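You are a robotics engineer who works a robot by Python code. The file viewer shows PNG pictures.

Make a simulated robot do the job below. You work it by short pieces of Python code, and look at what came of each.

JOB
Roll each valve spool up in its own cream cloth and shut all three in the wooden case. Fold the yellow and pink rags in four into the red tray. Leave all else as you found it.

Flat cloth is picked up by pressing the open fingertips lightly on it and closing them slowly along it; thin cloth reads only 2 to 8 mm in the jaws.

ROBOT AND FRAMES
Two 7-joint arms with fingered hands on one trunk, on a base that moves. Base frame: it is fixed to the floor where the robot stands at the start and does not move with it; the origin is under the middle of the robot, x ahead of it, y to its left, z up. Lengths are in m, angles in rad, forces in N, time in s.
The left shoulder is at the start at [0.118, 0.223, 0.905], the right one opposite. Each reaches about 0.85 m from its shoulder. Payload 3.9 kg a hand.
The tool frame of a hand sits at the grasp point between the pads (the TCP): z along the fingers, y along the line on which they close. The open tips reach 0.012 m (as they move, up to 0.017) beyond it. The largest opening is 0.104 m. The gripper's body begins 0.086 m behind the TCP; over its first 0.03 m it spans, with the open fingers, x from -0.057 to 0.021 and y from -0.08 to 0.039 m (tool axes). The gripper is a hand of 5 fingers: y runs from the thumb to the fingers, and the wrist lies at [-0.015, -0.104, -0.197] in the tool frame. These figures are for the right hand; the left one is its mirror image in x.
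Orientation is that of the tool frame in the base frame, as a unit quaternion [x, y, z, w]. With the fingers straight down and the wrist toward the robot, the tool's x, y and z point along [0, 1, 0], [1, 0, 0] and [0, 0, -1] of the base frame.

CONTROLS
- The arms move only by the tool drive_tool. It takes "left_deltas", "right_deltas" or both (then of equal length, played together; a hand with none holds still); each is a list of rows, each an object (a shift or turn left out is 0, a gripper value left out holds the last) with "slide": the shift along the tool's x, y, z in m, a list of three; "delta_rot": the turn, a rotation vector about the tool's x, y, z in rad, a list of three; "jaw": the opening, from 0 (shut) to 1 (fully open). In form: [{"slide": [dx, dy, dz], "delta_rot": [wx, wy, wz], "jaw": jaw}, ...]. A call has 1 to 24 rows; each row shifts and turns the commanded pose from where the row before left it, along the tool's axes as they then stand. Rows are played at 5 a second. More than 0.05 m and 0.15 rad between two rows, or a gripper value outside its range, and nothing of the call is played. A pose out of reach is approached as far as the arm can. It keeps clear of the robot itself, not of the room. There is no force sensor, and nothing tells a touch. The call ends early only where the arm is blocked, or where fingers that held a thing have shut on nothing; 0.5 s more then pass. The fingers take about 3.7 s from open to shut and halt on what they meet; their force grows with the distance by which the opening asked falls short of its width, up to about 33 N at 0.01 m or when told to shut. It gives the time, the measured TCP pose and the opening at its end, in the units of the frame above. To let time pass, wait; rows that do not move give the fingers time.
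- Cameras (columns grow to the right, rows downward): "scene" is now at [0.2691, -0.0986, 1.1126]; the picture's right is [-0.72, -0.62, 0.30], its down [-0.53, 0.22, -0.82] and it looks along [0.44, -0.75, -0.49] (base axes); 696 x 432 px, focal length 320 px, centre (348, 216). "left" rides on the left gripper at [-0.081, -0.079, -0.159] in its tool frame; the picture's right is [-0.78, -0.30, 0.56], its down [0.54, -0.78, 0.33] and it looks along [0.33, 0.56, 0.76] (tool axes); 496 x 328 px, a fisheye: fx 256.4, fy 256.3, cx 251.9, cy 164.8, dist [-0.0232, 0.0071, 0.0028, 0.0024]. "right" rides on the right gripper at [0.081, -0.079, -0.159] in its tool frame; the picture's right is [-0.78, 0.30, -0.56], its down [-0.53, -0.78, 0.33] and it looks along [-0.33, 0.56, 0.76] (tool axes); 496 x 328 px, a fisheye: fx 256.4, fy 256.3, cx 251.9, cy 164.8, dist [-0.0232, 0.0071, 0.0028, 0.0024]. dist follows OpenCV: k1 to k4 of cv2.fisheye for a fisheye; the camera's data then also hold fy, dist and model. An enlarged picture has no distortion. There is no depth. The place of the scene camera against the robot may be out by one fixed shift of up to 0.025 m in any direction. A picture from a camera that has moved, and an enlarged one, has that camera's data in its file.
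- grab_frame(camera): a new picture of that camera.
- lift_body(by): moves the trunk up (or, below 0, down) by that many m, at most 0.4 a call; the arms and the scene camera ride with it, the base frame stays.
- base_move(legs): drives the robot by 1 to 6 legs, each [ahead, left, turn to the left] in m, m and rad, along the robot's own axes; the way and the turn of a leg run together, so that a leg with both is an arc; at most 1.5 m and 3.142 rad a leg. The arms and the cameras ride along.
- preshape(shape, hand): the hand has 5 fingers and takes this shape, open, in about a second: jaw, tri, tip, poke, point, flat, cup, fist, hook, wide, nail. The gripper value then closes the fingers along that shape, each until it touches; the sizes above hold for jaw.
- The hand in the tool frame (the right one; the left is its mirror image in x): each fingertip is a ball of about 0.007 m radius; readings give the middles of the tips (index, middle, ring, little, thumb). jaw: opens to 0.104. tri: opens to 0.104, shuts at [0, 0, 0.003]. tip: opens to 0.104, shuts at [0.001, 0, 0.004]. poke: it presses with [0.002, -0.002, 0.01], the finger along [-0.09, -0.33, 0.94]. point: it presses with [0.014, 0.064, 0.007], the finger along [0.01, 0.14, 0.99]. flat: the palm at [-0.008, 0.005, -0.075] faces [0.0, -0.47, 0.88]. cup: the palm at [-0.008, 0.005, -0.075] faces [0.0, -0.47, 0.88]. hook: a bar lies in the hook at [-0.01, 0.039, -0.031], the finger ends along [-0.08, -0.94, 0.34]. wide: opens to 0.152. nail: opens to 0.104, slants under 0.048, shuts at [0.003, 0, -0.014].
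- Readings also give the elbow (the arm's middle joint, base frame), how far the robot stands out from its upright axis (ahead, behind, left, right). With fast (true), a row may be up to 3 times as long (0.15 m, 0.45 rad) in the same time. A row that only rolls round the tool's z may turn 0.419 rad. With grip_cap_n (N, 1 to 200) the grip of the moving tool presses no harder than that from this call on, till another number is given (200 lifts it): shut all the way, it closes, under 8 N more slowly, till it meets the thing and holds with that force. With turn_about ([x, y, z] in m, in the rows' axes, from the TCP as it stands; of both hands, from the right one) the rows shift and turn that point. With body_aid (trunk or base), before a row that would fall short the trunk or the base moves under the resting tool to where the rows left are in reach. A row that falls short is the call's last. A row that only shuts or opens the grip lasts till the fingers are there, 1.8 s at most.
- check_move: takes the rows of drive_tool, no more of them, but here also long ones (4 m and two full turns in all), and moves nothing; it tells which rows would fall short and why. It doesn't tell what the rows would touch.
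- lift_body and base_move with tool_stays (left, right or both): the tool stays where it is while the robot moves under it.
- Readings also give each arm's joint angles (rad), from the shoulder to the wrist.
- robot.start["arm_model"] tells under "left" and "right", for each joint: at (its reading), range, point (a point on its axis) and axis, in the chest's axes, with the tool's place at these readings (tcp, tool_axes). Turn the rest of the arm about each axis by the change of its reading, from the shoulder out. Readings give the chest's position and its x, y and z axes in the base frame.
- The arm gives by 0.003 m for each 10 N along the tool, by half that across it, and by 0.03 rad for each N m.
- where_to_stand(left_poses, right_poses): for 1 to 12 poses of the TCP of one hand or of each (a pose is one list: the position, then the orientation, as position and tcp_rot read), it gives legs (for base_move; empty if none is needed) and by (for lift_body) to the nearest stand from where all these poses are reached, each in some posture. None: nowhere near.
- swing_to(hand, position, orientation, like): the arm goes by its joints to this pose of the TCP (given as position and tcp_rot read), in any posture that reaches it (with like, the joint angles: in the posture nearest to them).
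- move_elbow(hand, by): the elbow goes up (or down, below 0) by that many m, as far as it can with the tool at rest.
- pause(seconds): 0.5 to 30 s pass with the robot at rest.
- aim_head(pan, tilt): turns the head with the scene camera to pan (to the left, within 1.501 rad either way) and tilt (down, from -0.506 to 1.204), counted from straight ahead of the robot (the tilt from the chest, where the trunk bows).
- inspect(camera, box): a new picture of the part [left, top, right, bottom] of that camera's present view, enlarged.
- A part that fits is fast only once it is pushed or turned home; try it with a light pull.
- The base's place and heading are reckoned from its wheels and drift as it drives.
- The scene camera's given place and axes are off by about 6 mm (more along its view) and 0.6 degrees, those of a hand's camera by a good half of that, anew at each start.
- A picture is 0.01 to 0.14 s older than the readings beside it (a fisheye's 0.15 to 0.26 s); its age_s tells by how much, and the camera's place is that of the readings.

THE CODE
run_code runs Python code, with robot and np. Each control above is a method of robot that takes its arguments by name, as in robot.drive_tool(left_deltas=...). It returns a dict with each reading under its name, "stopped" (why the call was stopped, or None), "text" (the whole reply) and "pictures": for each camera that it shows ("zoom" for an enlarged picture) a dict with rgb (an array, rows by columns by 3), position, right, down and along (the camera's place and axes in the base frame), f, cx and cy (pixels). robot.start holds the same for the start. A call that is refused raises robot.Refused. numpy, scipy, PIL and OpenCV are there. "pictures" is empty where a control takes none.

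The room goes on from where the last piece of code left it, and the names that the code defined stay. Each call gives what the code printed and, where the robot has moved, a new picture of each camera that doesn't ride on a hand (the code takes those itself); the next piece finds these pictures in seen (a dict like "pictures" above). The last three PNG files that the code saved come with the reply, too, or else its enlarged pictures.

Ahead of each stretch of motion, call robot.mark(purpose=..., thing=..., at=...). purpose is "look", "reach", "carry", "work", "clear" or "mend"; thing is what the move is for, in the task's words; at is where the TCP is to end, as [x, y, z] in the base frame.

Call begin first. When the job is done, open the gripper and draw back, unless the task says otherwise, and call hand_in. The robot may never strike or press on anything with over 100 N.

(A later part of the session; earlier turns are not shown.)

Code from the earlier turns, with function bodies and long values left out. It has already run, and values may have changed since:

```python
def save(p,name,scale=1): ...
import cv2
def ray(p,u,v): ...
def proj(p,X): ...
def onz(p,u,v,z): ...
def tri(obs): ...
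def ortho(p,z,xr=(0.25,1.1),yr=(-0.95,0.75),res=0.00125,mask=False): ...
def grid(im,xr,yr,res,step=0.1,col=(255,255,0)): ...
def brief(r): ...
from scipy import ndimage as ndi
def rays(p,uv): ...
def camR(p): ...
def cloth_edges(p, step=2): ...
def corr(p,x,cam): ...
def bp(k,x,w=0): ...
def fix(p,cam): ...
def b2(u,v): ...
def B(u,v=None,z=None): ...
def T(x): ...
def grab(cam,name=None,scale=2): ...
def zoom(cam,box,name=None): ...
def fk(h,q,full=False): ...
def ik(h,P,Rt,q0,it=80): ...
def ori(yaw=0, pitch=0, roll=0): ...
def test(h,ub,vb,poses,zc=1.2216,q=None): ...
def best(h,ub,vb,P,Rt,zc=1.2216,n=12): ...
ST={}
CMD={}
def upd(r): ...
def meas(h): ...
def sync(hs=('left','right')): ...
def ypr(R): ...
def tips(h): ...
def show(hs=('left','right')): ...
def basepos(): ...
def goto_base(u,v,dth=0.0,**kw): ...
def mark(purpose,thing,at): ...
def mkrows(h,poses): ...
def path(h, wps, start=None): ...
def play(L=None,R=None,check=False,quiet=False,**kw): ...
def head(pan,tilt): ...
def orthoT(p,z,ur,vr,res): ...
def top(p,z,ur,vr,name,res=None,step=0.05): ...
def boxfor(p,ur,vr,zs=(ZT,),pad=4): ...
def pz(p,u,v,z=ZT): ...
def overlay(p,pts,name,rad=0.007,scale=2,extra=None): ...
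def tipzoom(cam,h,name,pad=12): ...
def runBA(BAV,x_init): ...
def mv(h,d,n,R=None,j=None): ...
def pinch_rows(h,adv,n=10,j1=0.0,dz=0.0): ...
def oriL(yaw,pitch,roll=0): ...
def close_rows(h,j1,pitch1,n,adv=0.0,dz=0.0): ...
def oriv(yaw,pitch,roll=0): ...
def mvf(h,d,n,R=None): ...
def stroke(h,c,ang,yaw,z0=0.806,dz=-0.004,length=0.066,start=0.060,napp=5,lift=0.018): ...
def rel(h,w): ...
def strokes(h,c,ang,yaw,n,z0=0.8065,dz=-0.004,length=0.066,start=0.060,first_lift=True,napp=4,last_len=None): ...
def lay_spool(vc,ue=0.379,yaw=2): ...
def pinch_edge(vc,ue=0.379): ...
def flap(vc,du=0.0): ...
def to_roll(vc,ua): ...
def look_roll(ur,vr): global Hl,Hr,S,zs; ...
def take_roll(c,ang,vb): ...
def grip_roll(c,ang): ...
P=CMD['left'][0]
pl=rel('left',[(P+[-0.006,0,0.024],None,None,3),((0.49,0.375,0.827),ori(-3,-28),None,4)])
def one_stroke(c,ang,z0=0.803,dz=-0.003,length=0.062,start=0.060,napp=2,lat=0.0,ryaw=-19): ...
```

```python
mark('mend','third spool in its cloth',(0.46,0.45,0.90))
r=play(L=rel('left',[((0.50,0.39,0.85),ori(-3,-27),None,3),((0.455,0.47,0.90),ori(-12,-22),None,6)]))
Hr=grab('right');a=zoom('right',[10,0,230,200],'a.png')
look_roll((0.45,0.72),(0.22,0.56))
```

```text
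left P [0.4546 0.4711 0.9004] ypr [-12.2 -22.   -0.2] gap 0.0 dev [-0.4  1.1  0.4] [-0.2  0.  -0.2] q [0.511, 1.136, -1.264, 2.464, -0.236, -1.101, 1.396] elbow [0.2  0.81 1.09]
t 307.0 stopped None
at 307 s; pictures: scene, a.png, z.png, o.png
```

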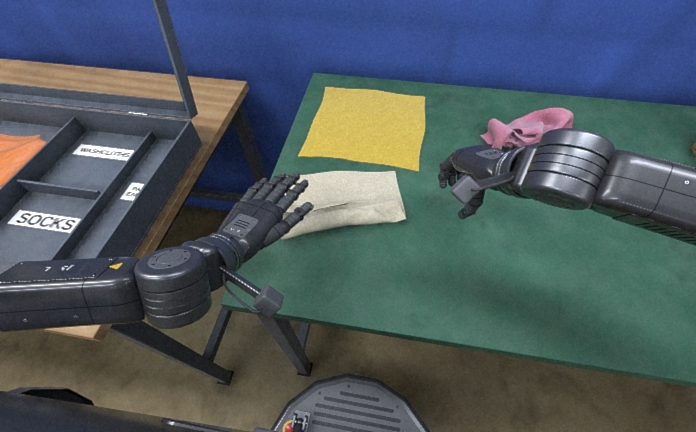

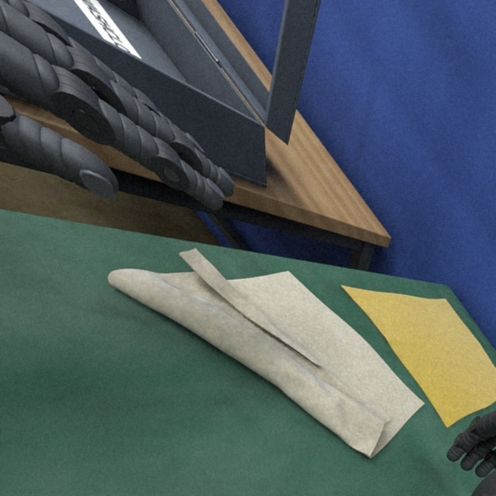

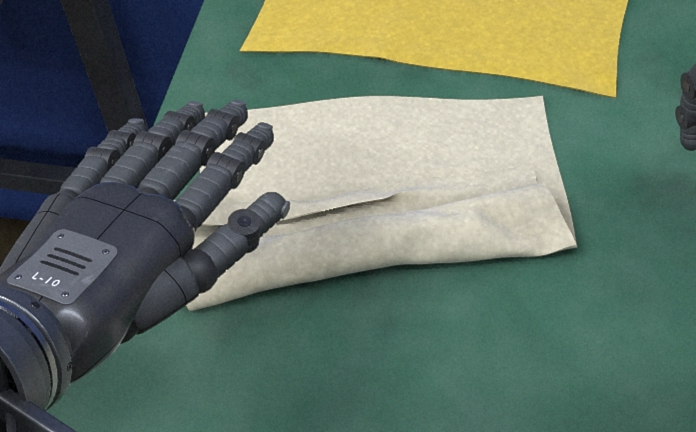

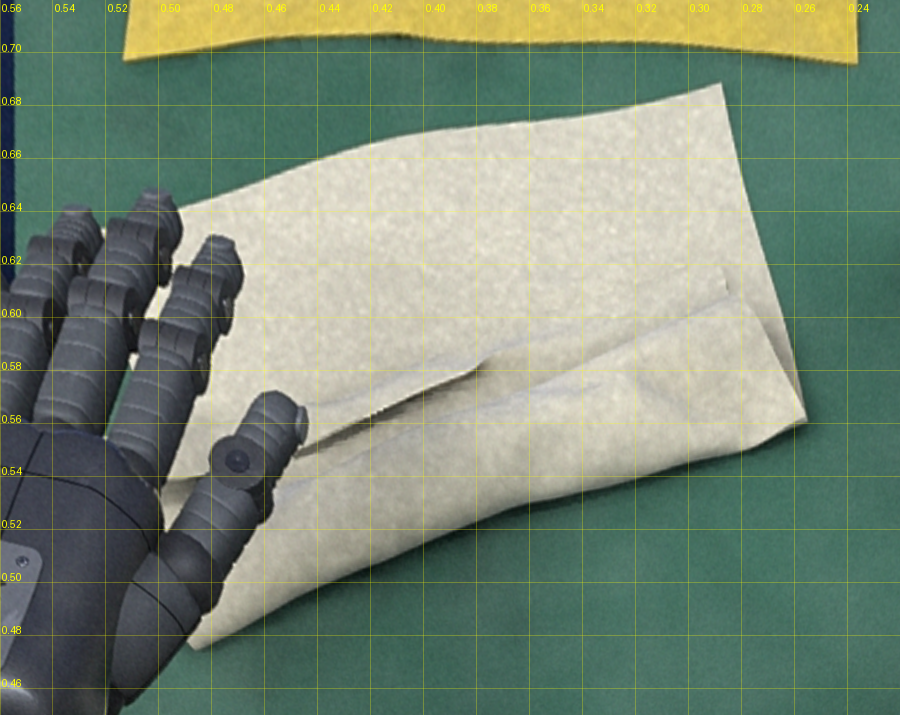

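```python
mark('work','third spool in its cloth, rolling',(0.534,0.392,0.801))
ang=17;e=np.array([np.cos(np.radians(ang)),np.sin(np.radians(ang)),0]);c=np.array([0.534,0.392,0]);R=ori(ang-9,-28);p0=c-0.083*e
pl=rel('left',[(p0+[0,0,0.825],R,None,7),(p0+[0,0,0.803],R,None,3)])
r=play(L=pl,check=True)
if 'every row' in r['text']:
    r=play(L=pl)
    r=play(L=rel('left',[(p0+0.080*e+[0,0,0.801],R,None,11)]))
    Hr=grab('right');a=zoom('right',[10,0,230,200],'a.png')
    look_roll((0.45,0.72),(0.22,0.56))
```

```text
left rows 10 max step 0.026 rot 0.078
every row is in reach
left fingertips at the last pose, as now bent (base frame): [[0.472, 0.438, 0.871], [0.476, 0.462, 0.871], [0.461, 0.481, 0.87], [0.43, 0.495, 0.87], [0.436, 0.398, 0.872]]
left P [0.455  0.3673 0.8054] ypr [  7.9 -28.4  -0. ] gap 0.0 dev [ 0.4 -0.4  2.4] [ 0.  -0.4 -0.2] q [0.335, 0.492, -1.4, 2.032, -0.744, -1.564, 1.541] elbow [0.21 0.66 0.94]
t 309.6 stopped None
left P [0.5314 0.3904 0.8056] ypr [  8.  -28.8  -0.3] gap 0.0 dev [ 0.3 -0.7  4.6] [-0.2 -0.9 -0.2] q [0.457, 0.529, -1.312, 1.916, -0.588, -1.403, 1.553] elbow [0.25 0.67 0.96]
t 312.4 stopped None
at 312 s; pictures: scene, a.png, z.png, o.png
```

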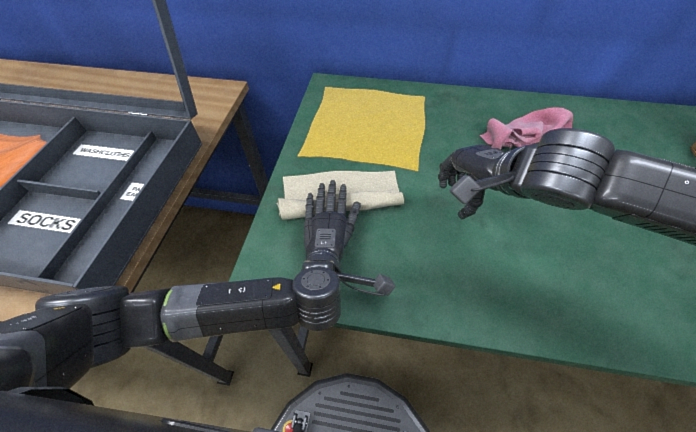

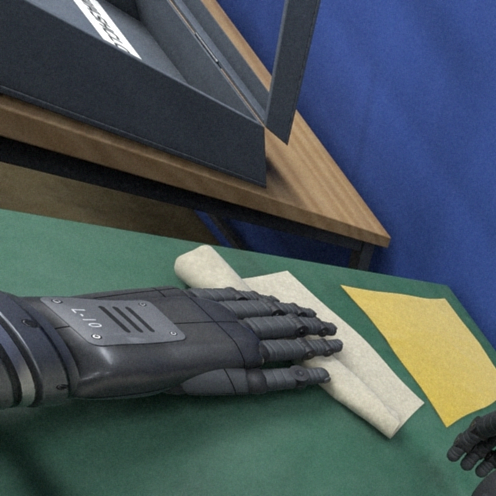

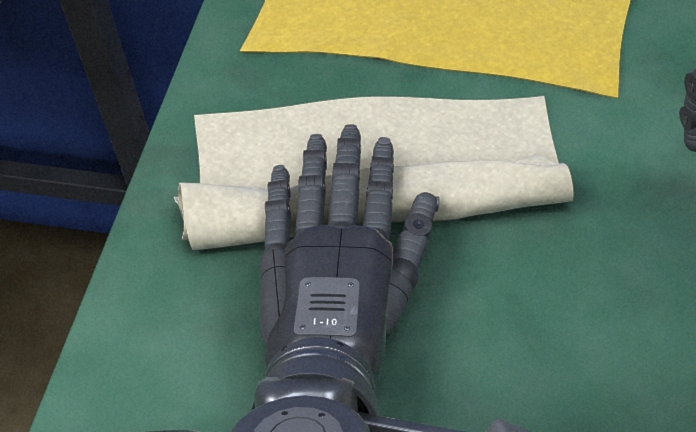

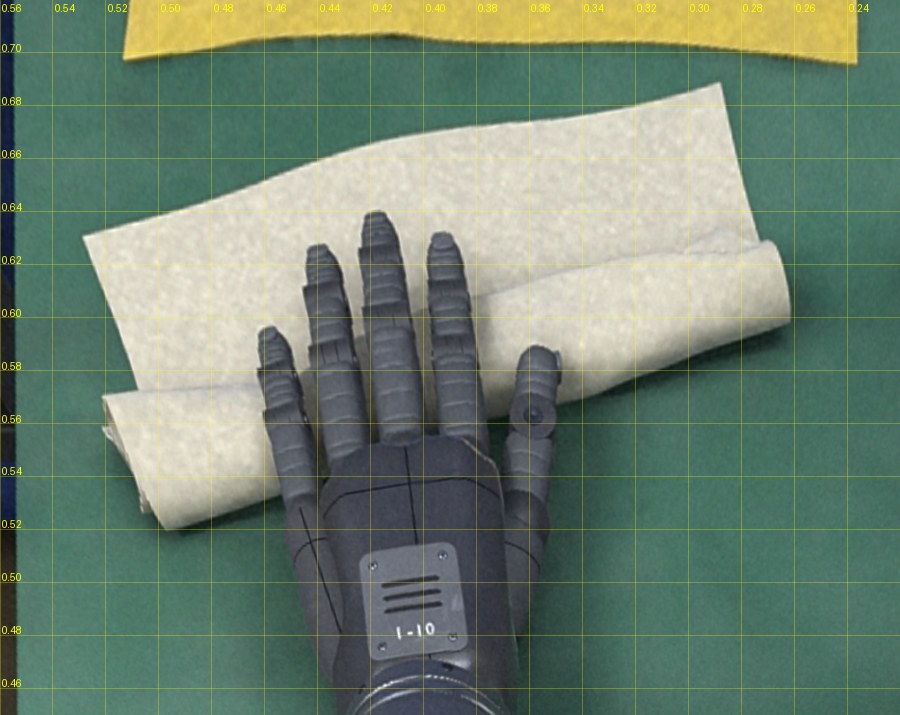

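```python
P=CMD['left'][0]; c=np.array([0.572,0.404,0]); p0=c-0.081*e
r=play(L=rel('left',[(P+[0,0,0.022],None,None,3),(p0+[0,0,0.823],None,None,4)]))
look_roll((0.48,0.72),(0.22,0.56))
```

```text
left P [0.4943 0.3803 0.8234] ypr [  7.8 -27.9   0. ] gap 0.096 dev [-0.3 -0.   0.4] [-0.   0.1 -0.2] q [0.419, 0.525, -1.339, 2.04, -0.616, -1.522, 1.503] elbow [0.24 0.66 0.95]
t 314.4 stopped None
at 314 s; pictures: scene, z.png, o.png
```

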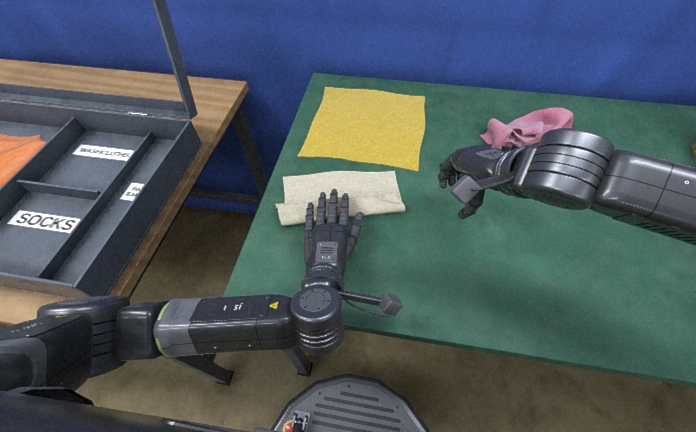

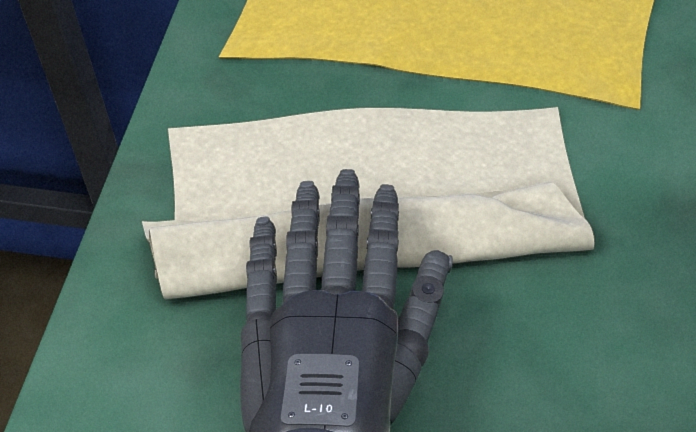

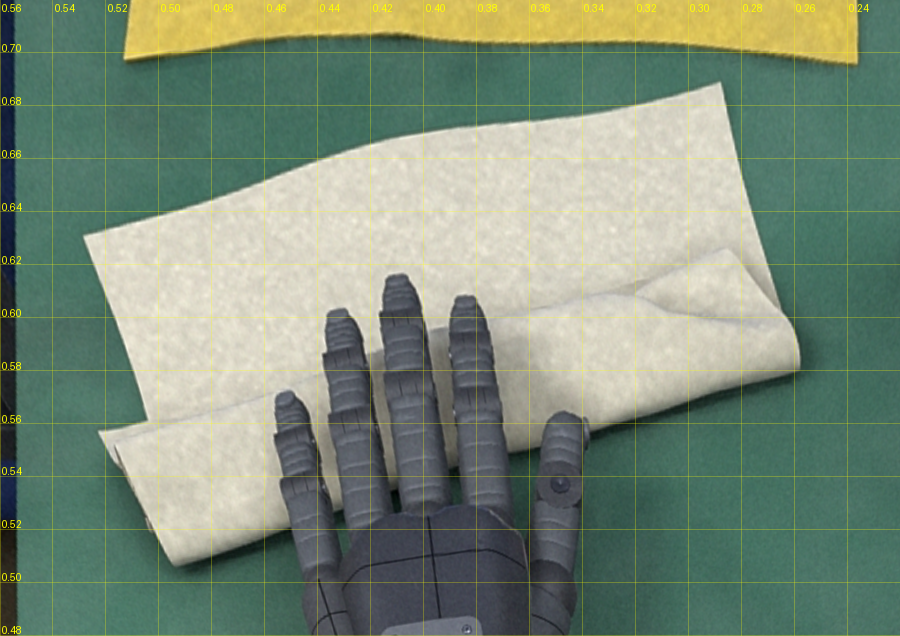

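```python
import matplotlib; matplotlib.use('Agg')
```

```text
Traceback (most recent call last):
  File "code86", line 2, in <module>
    import matplotlib; matplotlib.use('Agg')
    ^^^^^^^^^^^^^^^^^
ModuleNotFoundError: No module named 'matplotlib'
at 314 s; pictures: none, as the robot has not moved
```

```python
def sweep(pics,ur,vr,zr,res=0.001,dz=0.001,win=5.0,hp=(0.8,4.0)):
    zs_=np.arange(zr[0],zr[1],dz); sc=[]
    for z in zs_:
        ims=[]
        for p in pics:
            g=orthoT(p,z,ur,vr,res).astype(np.float32).mean(2); g=np.log(g+8)
            g=cv2.GaussianBlur(g,(0,0),hp[0])-cv2.GaussianBlur(g,(0,0),hp[1]); g=np.clip(g,-0.03,0.03); ims.append(g)
        s=0;n=0
        for i in range(len(ims)):
            for j in range(i+1,len(ims)):
                G=lambda x:cv2.GaussianBlur(x,(0,0),win)
                s=s+G(ims[i]*ims[j])/np.sqrt(G(ims[i]**2)*G(ims[j]**2)+1e-12);n+=1
        sc.append(s/n)
    sc=ndi.gaussian_filter1d(np.array(sc),1.0,axis=0); return zs_[sc.argmax(0)],sc.max(0)
def showh(H,Q,ur,vr,res,zr,name,qmin=0.3,scale=3,step=0.02):
    im=cv2.applyColorMap((255*np.clip((H-zr[0])/(zr[1]-zr[0]),0,1)).astype(np.uint8),cv2.COLORMAP_TURBO)[...,::-1].copy(); im[Q<qmin]=0
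    im=cv2.resize(im,None,fx=scale,fy=scale,interpolation=cv2.INTER_NEAREST); grid(im,ur,vr,res/scale,step,(255,255,255)).save(name)
ur=(0.50,0.66);vr=(0.24,0.40)
S=grab('scene');Hr=grab('right');Hl=grab('left')
z1=zoom('scene',boxfor(S,ur,vr,(0.85,0.88)),'z.png');z2=zoom('right',boxfor(Hr,ur,vr,(0.85,0.88)),'a.png')
H,Q=sweep([z1,z2],ur,vr,(0.845,0.89))
showh(H,Q,ur,vr,0.001,(0.845,0.89),'o.png',scale=5)
for v in (0.35,0.33,0.31):
    j=int((vr[1]-v)/0.001); print(v,[(round(ur[1]-i*0.001,3),round(H[i,j],3),round(float(Q[i,j]),1)) for i in range(110,30,-5)])
```

```text
0.35 [(0.55, np.float64(0.886), 0.3), (0.555, np.float64(0.882), 0.4), (0.56, np.float64(0.879), 0.5), (0.565, np.float64(0.878), 0.7), (0.57, np.float64(0.878), 0.8), (0.575, np.float64(0.879), 0.8), (0.58, np.float64(0.879), 0.8), (0.585, np.float64(0.879), 0.8), (0.59, np.float64(0.879), 0.8), (0.595, np.float64(0.875), 0.6), (0.6, np.float64(0.871), 0.5), (0.605, np.float64(0.861), 0.6), (0.61, np.float64(0.86), 0.6), (0.615, np.float64(0.859), 0.7), (0.62, np.float64(0.859), 0.7), (0.625, np.float64(0.859), 0.8)]
0.33 [(0.55, np.float64(0.89), 0.7), (0.555, np.float64(0.88), 0.8), (0.56, np.float64(0.875), 0.9), (0.565, np.float64(0.845), 0.9), (0.57, np.float64(0.845), 0.9), (0.575, np.float64(0.845), 1.0), (0.58, np.float64(0.845), 0.9), (0.585, np.float64(0.845), 0.8), (0.59, np.float64(0.878), 0.7), (0.595, np.float64(0.877), 0.7), (0.6, np.float64(0.872), 0.7), (0.605, np.float64(0.868), 0.7), (0.61, np.float64(0.864), 0.7), (0.615, np.float64(0.862), 0.7), (0.62, np.float64(0.86), 0.7), (0.625, np.float64(0.859), 0.7)]
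0.31 [(0.55, np.float64(0.858), 0.8), (0.555, np.float64(0.855), 0.8), (0.56, np.float64(0.851), 0.9), (0.565, np.float64(0.846), 0.9), (0.57, np.float64(0.845), 0.9), (0.575, np.float64(0.845), 0.9), (0.58, np.float64(0.845), 0.9), (0.585, np.float64(0.845), 0.9), (0.59, np.float64(0.876), 0.9), (0.595, np.float64(0.876), 0.9), (0.6, np.float64(0.877), 0.9), (0.605, np.float64(0.876), 0.8), (0.61, np.float64(0.873), 0.8), (0.615, np.float64(0.869), 0.7), (0.62, np.float64(0.864), 0.6), (0.625, np.float64(0.862), 0.7)]
at 314 s; pictures: z.png, a.png, o.png
```

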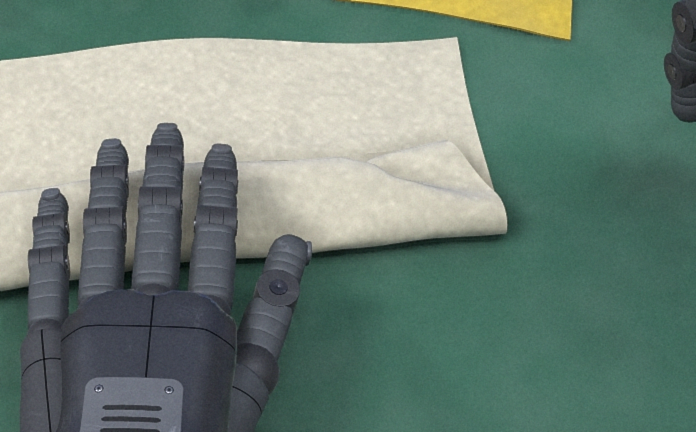

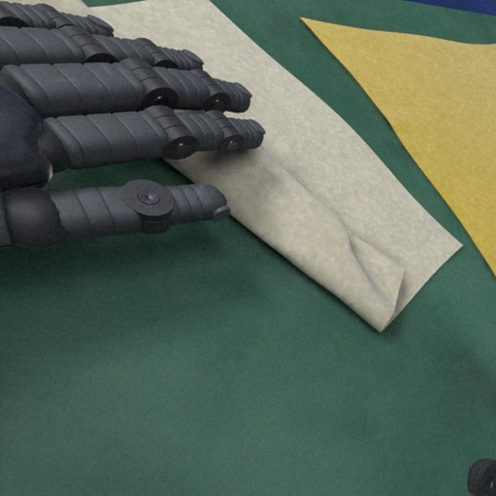

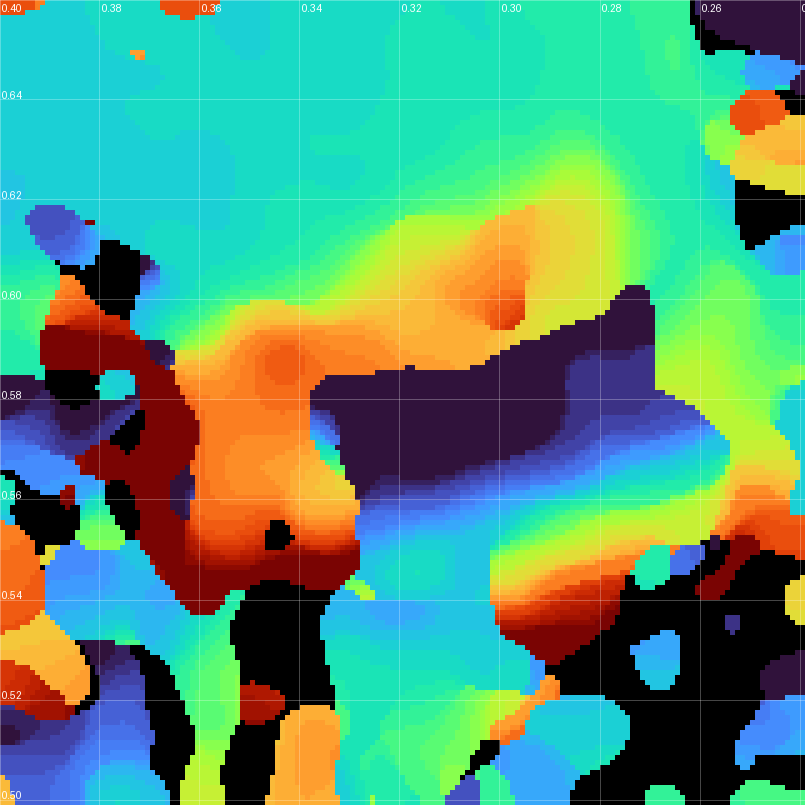

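```python
p0=CMD['left'][0].copy(); p0[2]=0
r=play(L=rel('left',[(p0+[0,0,0.8035],None,None,3),(p0+0.040*e+[0,0,0.802],None,None,6)]))
look_roll((0.48,0.72),(0.22,0.56))
```

```text
left P [0.5329 0.3917 0.8044] ypr [  7.6 -28.5   0.2] gap 0.096 dev [ 0.1 -0.3  2.4] [ 0.2 -0.4 -0.3] q [0.459, 0.529, -1.311, 1.911, -0.578, -1.401, 1.545] elbow [0.25 0.67 0.96]
t 316.5 stopped None
at 317 s; pictures: scene, z.png, o.png
```

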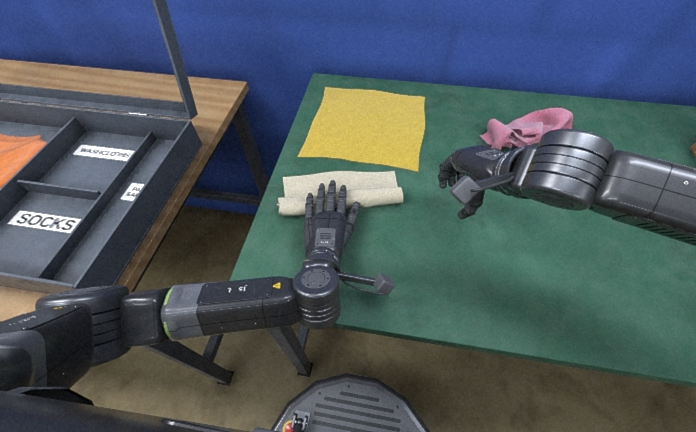

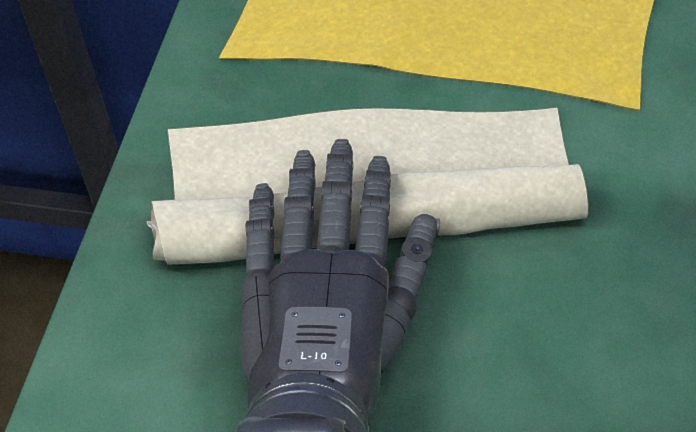

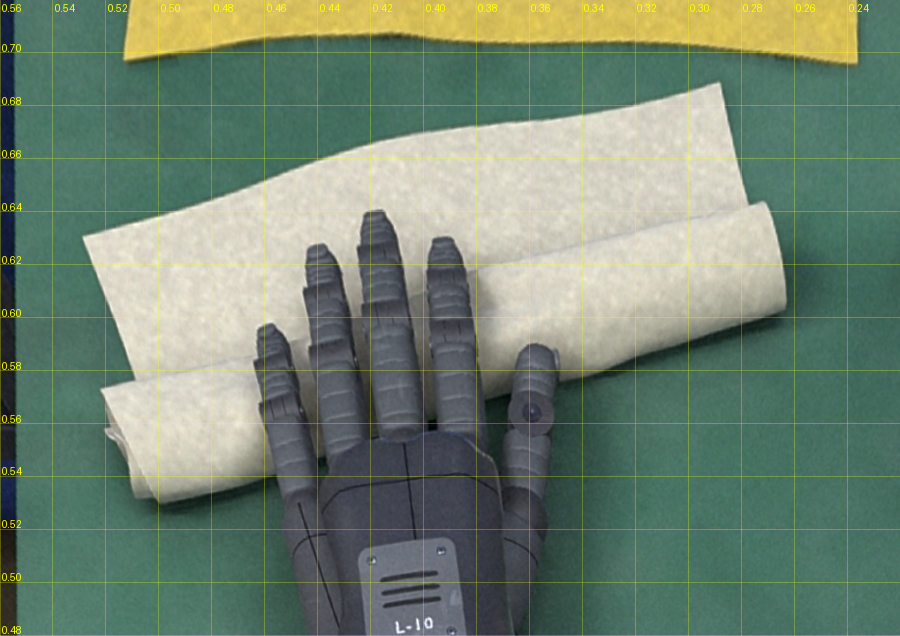

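```python
P=CMD['left'][0]; c=np.array([0.591,0.410,0]); p0=c-0.084*e
r=play(L=rel('left',[(P+0.022*e+[0,0,-0.0005],None,None,4)]))
P=CMD['left'][0]
r=play(L=rel('left',[(P+[0,0,0.026],None,None,3),(p0+[0,0,0.827],None,None,4)]))
look_roll((0.48,0.72),(0.22,0.56))
```

```text
left P [0.5546 0.3982 0.8048] ypr [  7.8 -28.4  -0.2] gap 0.0 dev [ 0.7 -0.2  3.3] [-0.1 -0.4 -0.3] q [0.485, 0.532, -1.281, 1.868, -0.541, -1.347, 1.543] elbow [0.25 0.67 0.96]
t 318.9 stopped None
left P [0.5105 0.3853 0.8273] ypr [  7.8 -27.8  -0. ] gap 0.096 dev [-0.2 -0.2  0.3] [-0.   0.2 -0.2] q [0.438, 0.532, -1.307, 2.025, -0.579, -1.491, 1.489] elbow [0.24 0.67 0.96]
t 320.8 stopped None
at 321 s; pictures: scene, z.png, o.png
```

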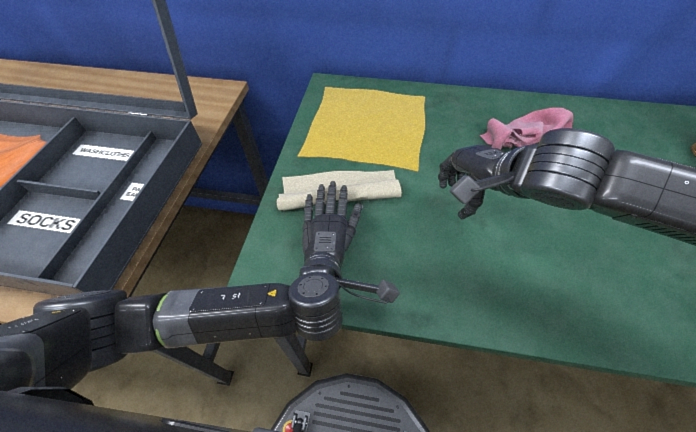

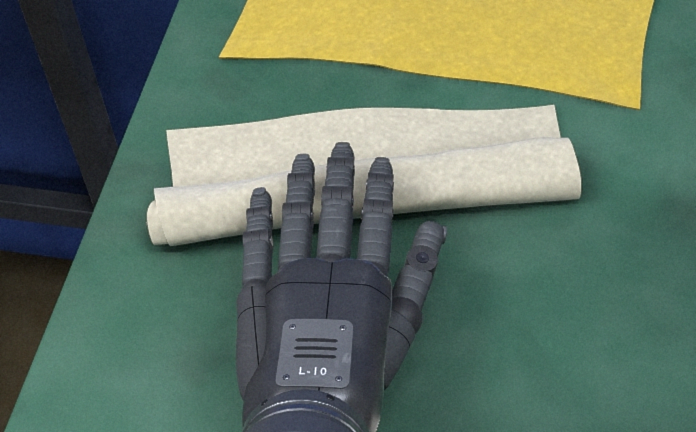

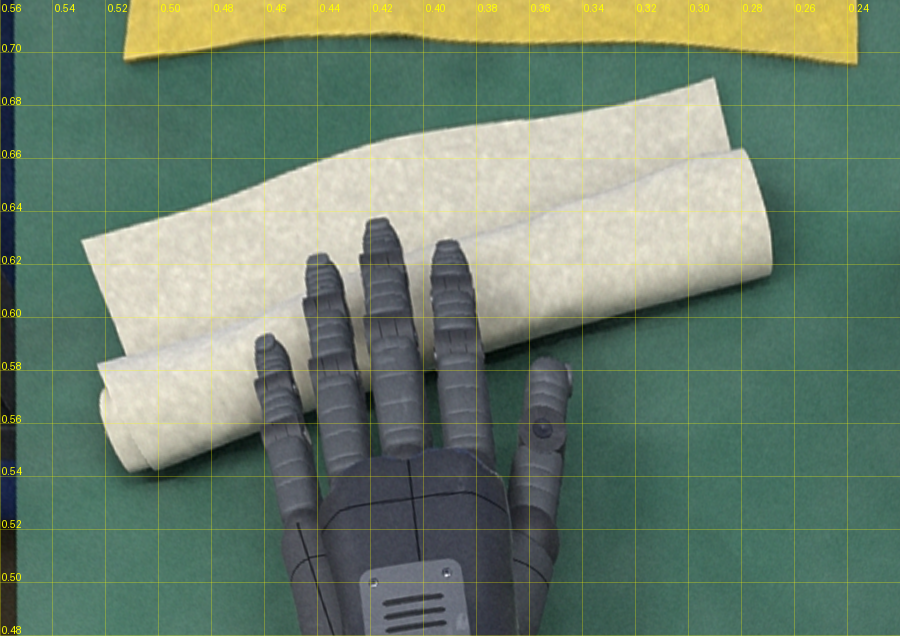

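```python
p0=CMD['left'][0].copy(); p0[2]=0; p0+=0.003*e
r=play(L=rel('left',[(p0+[0,0,0.8045],None,None,3),(p0+0.078*e+[0,0,0.8025],None,None,10)]))
P=CMD['left'][0]; c=np.array([0.630,0.422,0]); p0=c-0.080*e
r=play(L=rel('left',[(P+[0,0,0.026],None,None,3),(p0+[0,0,0.828],None,None,4)]))
look_roll((0.50,0.74),(0.24,0.58))
Hr=grab('right');a=zoom('right',[60,0,260,200],'a.png')
```

```text
left P [0.5889 0.4088 0.8045] ypr [  7.9 -28.3  -0.1] gap 0.0 dev [ 0.8 -0.3  2. ] [-0.  -0.3 -0.2] q [0.539, 0.532, -1.255, 1.787, -0.483, -1.271, 1.538] elbow [0.27 0.67 0.97]
t 323.9 stopped None
left P [0.5534 0.3987 0.8285] ypr [  7.8 -27.8  -0. ] gap 0.0 dev [-0.1  0.1  0.5] [-0.   0.2 -0.2] q [0.511, 0.548, -1.267, 1.944, -0.49, -1.401, 1.489] elbow [0.26 0.67 0.97]
t 325.8 stopped None
at 326 s; pictures: scene, z.png, o.png, a.png
```

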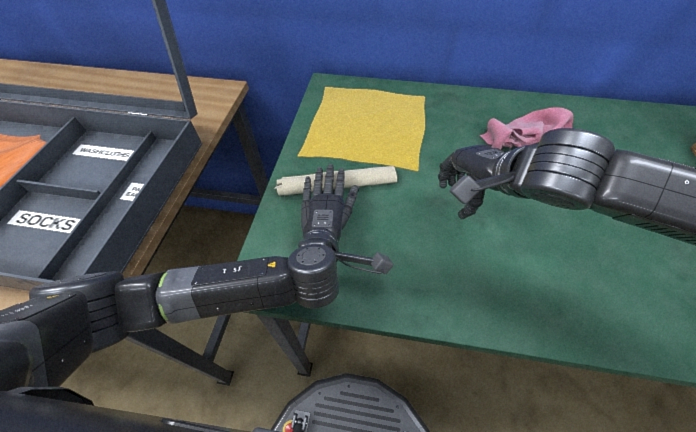

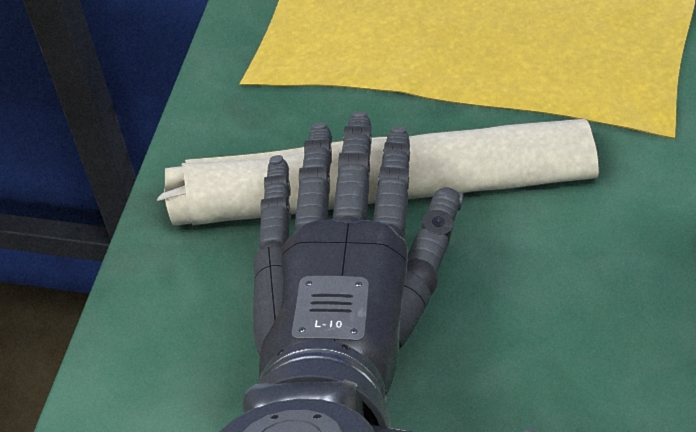

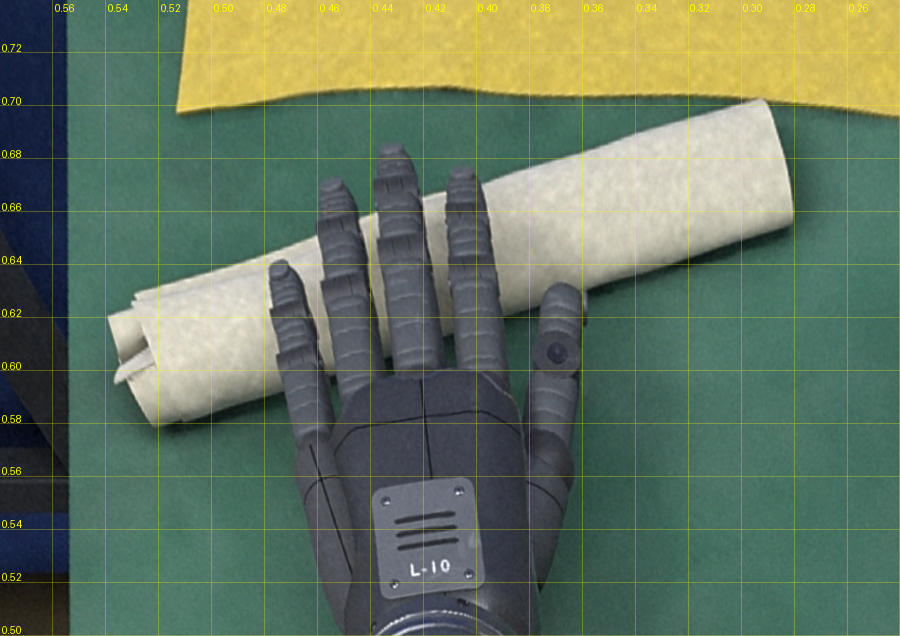

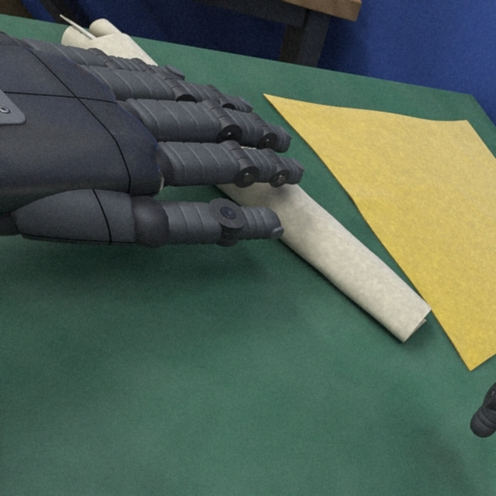

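```python
p0=CMD['left'][0].copy(); p0[2]=0
r=play(L=rel('left',[(p0+[0,0,0.805],None,None,3),(p0+0.040*e+[0,0,0.804],None,None,6)]))
mark('reach','third rolled spool',(0.652,0.418,0.8645))
P=CMD['left'][0]
pl=rel('left',[(P+[0,0,0.035],None,None,3),((0.53,0.52,0.92),ori(0,-18),None,6),((0.47,0.63,0.985),ori(-15,-5),None,8)])
Pr=CMD['right'][0]
pr=path('right',[(Pr+[0.005,0.005,0],None,0.55,4),((0.62,0.33,0.935),ori(20,-3),0.55,7),((0.652,0.418,0.90),ori(17,-2),0.55,6)])
r=play(L=pl,R=pr,check=True)
if 'every row' in r['text']: play(L=pl,R=pr)
Hr=grab('right','hr.png');top(Hr,0.864,(0.54,0.76),(0.27,0.57),'o.png',step=0.02)
Hl=grab('left');a=zoom('left',[220,0,400,150],'a.png')
```

```text
left P [0.592  0.4102 0.8079] ypr [  7.8 -28.9   0.2] gap 0.096 dev [ 0.3 -0.1  3.9] [ 0.3 -0.9 -0.1] q [0.545, 0.531, -1.25, 1.787, -0.485, -1.272, 1.532] elbow [0.27 0.67 0.97]
t 328.1 stopped None
left rows 17 max step 0.031 rot 0.057
right rows 17 max step 0.029 rot 0.018
every row is in reach
left fingertips at the last pose, as now bent (base frame): [[0.468, 0.667, 1.017], [0.481, 0.688, 1.014], [0.475, 0.711, 1.017], [0.456, 0.736, 1.029], [0.424, 0.644, 1.037]]
right fingertips at the last pose, as now bent (base frame): [[0.614, 0.526, 0.898], [0.621, 0.51, 0.898], [0.628, 0.495, 0.902], [0.636, 0.483, 0.914], [0.556, 0.492, 0.896]]
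left P [0.4702 0.6305 0.9848] ypr [-14.9  -5.   -0.1] gap 0.096 dev [ 0.2  0.5 -0.2] [-0.1  0.1  0.1] q [0.752, 1.663, -0.969, 2.316, 1.033, -0.719, 0.658] elbow [0.11 0.85 1.24]
right P [0.6516 0.4186 0.8998] ypr [17.4 -1.8 -0.1] gap 0.0563 dev [-0.4  0.6 -0.2] [-0.1  0.2  0.4] q [1.274, -0.002, -1.536, 1.216, 0.679, -1.121, 1.082] elbow [0.43 0.09 1.12]
t 332.7 stopped None
at 333 s; pictures: scene, hr.png, o.png, a.png
```

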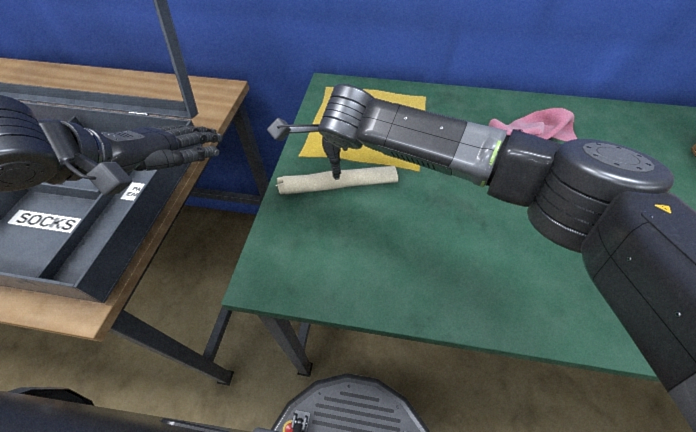

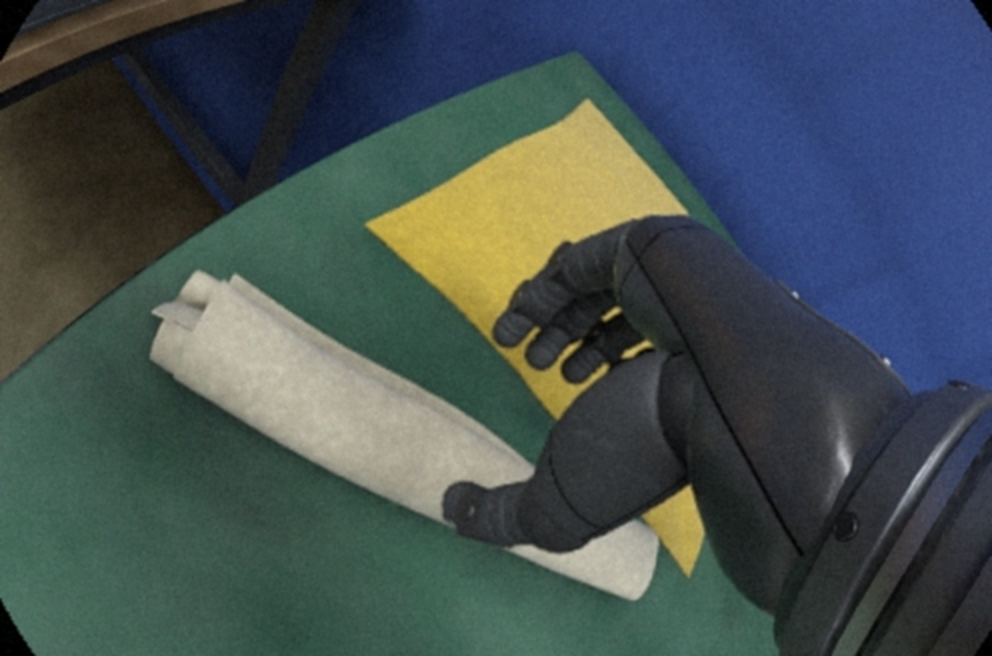

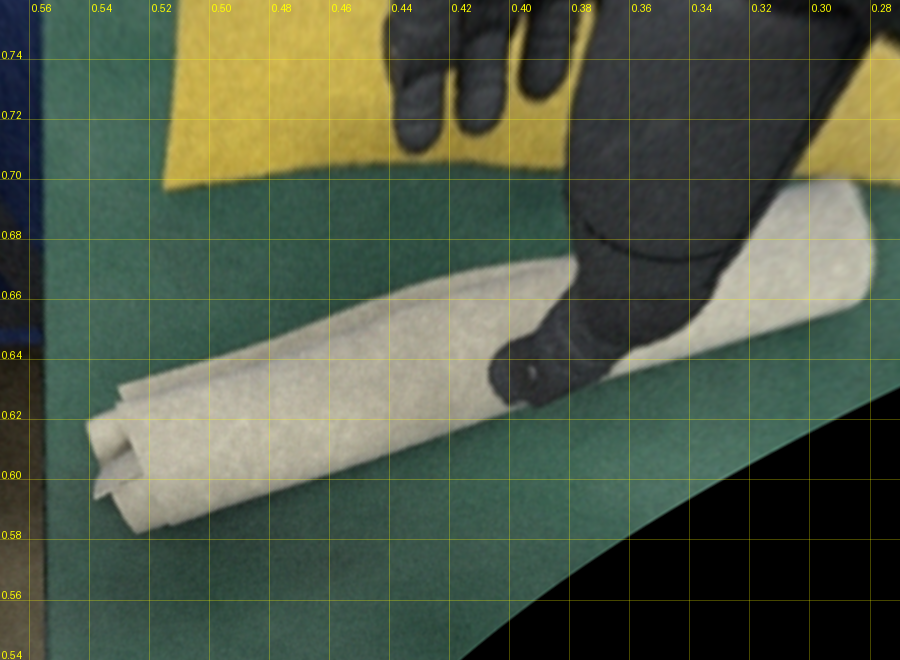

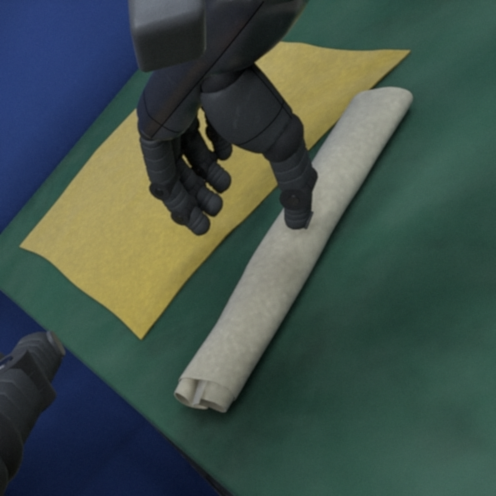

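```python
sync(['right'])
play(R=path('right',[((0.640,0.408,0.885),ori(17,-2),0.57,3),((0.640,0.408,0.8645),ori(17,-2),0.57,4)]))
P,Rr=CMD['right']
play(R=[(P,Rr,j) for j in (0.5,0.43,0.36,0.29,0.22,0.15,0.10,0.08)],grip_cap_n=12)
print(ST['right_fingertips'])
mark('carry','third rolled spool into the wooden case',(0.672,-0.56,0.873))
r=play(R=path('right',[(P+[-0.004,-0.005,0.05],None,0.05,5)]))
Hr=grab('right','hr.png');Hl=grab('left');a=zoom('left',[220,0,400,150],'a.png')
S=grab('scene');zs=zoom('scene',boxfor(S,(0.56,0.72),(0.26,0.56),(0.85,0.94)),'z.png')
```

```text
right P [0.6402 0.4088 0.8651] ypr [16.9 -2.3 -0.3] gap 0.0586 dev [0.2 0.8 0.6] [-0.2 -0.3 -0.1] q [1.208, 0.028, -1.564, 1.251, 0.595, -1.098, 1.138] elbow [0.42 0.08 1.1 ]
t 334.4 stopped None
right P [0.6399 0.4087 0.8663] ypr [17.1 -2.3 -0.3] gap 0.0226 dev [-0.1  0.7  1.8] [-0.2 -0.4  0.1] q [1.21, 0.03, -1.564, 1.255, 0.595, -1.098, 1.138] elbow [0.42 0.08 1.1 ]
t 337.6 stopped None
[[0.0062, 0.0172, 0.0034], [-0.0115, 0.0181, 0.0033], [-0.0285, 0.0173, 0.0007], [-0.042, 0.0153, -0.012], [0.0007, -0.0171, 0.0023]]
right P [0.6364 0.4033 0.9141] ypr [16.9 -2.3 -0.3] gap 0.0104 dev [ 0.4  0.3 -0.4] [-0.2 -0.3 -0.1] q [1.285, 0.068, -1.529, 1.36, 0.661, -1.19, 1.133] elbow [0.43 0.07 1.13]
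t 339.2 stopped None
at 340 s; pictures: scene, hr.png, a.png, z.png
```

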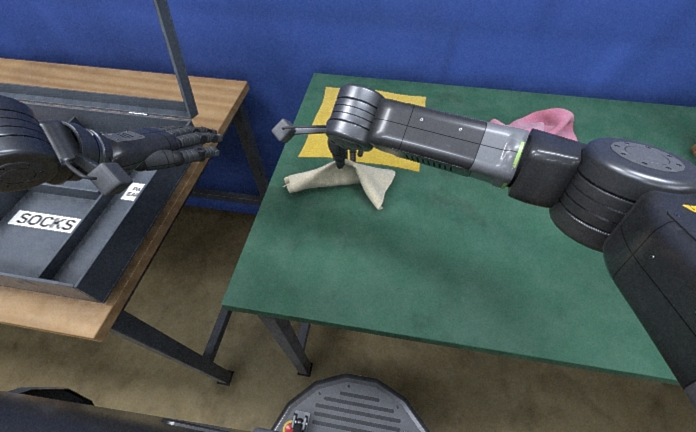

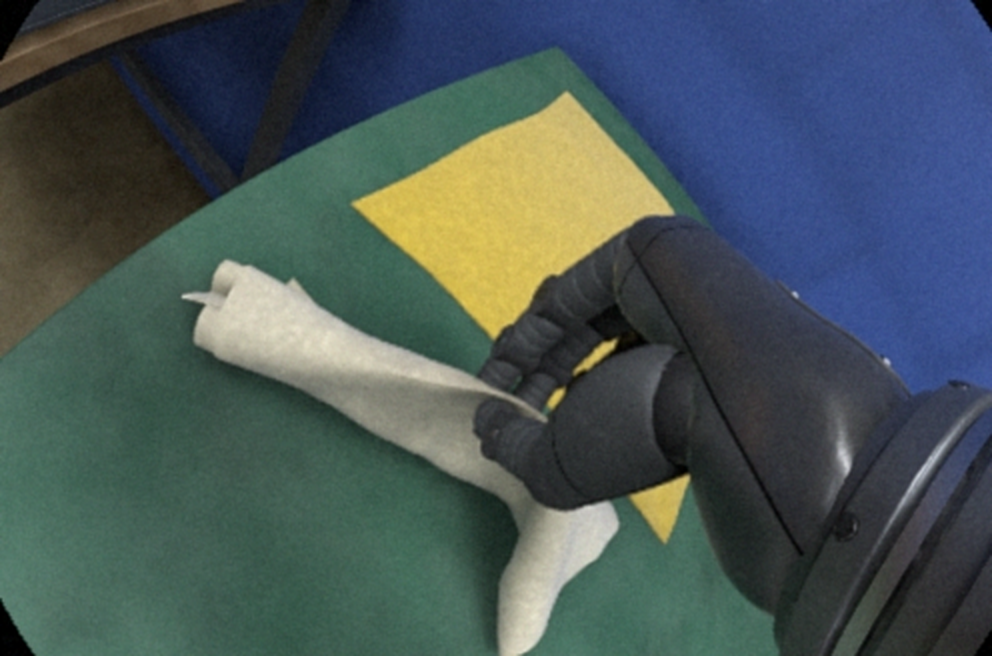

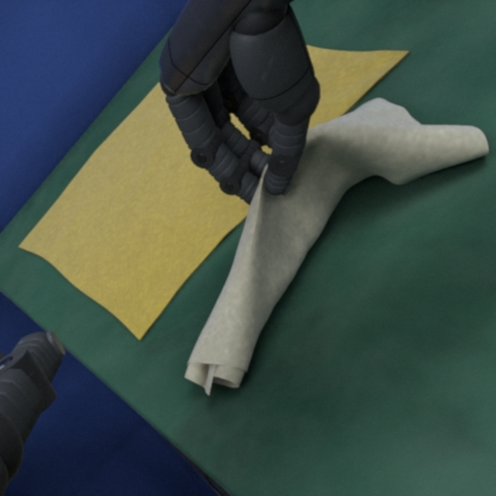

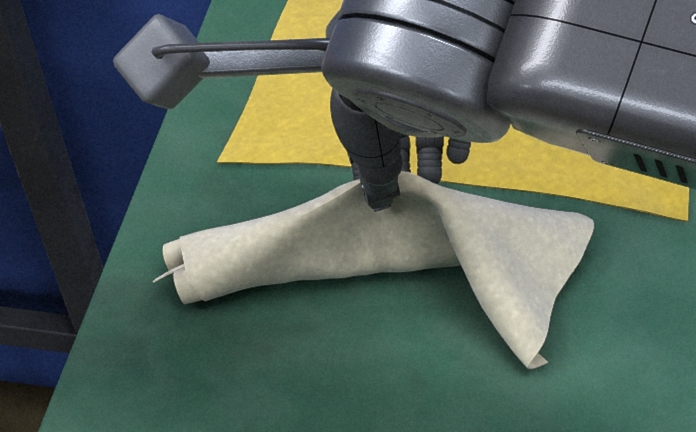

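```python
b=zoom('right',[200,190,340,328],'b.png')
a=zoom('left',[290,10,410,100],'a.png')
top(zs,0.862,(0.56,0.74),(0.26,0.56),'o.png',step=0.02)
for nm,pa,pb in (('tip of flap',(zs,535,365),(Hr,257,324)),):
    print(nm,T(tri([pa,pb])[0]))
```

```text
tip of flap [0.5867 0.3091 0.8551]
at 340 s; pictures: b.png, a.png, o.png
```

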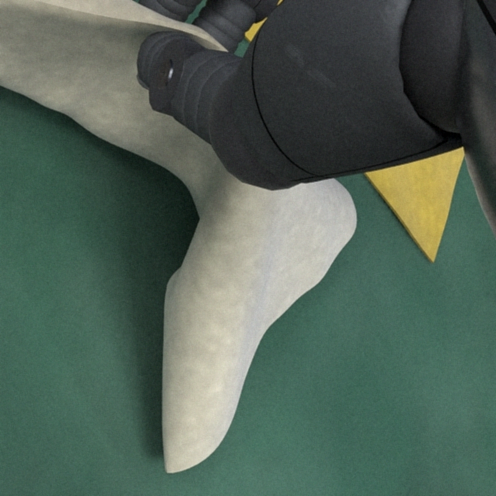

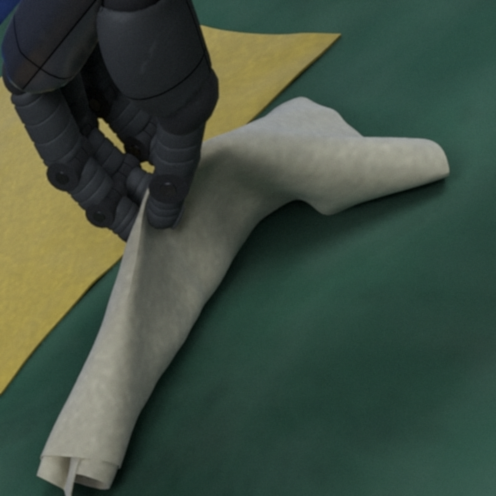

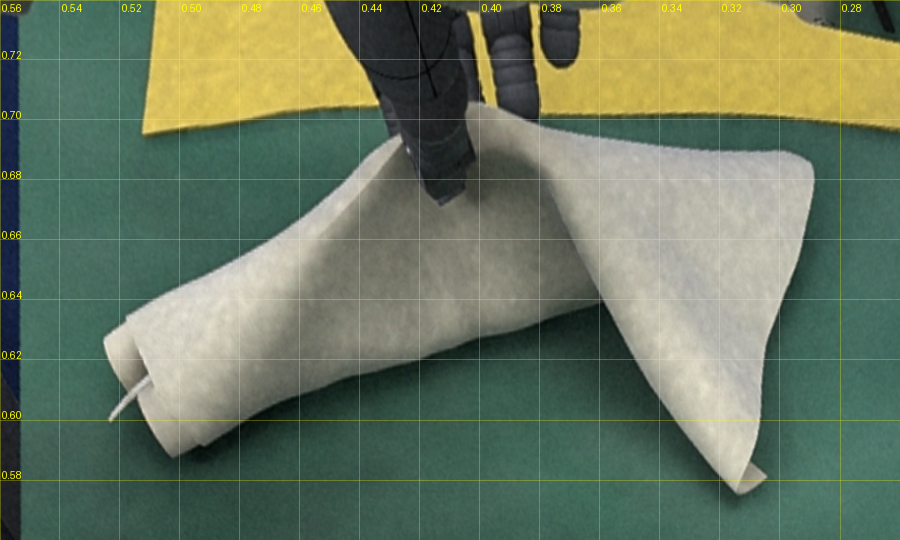

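```python
mark('mend','third rolled spool',(0.642,0.408,0.915))
r=play(R=path('right',[((0.643,0.408,0.882),ori(17,-2),0.05,4),((0.643,0.408,0.882),ori(17,-2),0.4,5),((0.640,0.405,0.92),ori(17,-2),0.57,4)]))
Hr=grab('right','hr.png');Hl=grab('left');a=zoom('left',[220,0,400,150],'a.png')
S=grab('scene');zs=zoom('scene',boxfor(S,(0.56,0.72),(0.26,0.56),(0.85,0.90)),'z.png')
```

```text
right P [0.6399 0.4049 0.9204] ypr [16.9 -2.3 -0.3] gap 0.0565 dev [-0.1 -0.1  0.4] [-0.2 -0.3 -0.1] q [1.299, 0.061, -1.524, 1.347, 0.677, -1.19, 1.122] elbow [0.43 0.07 1.13]
t 344.7 stopped None
at 345 s; pictures: scene, hr.png, a.png, z.png
```

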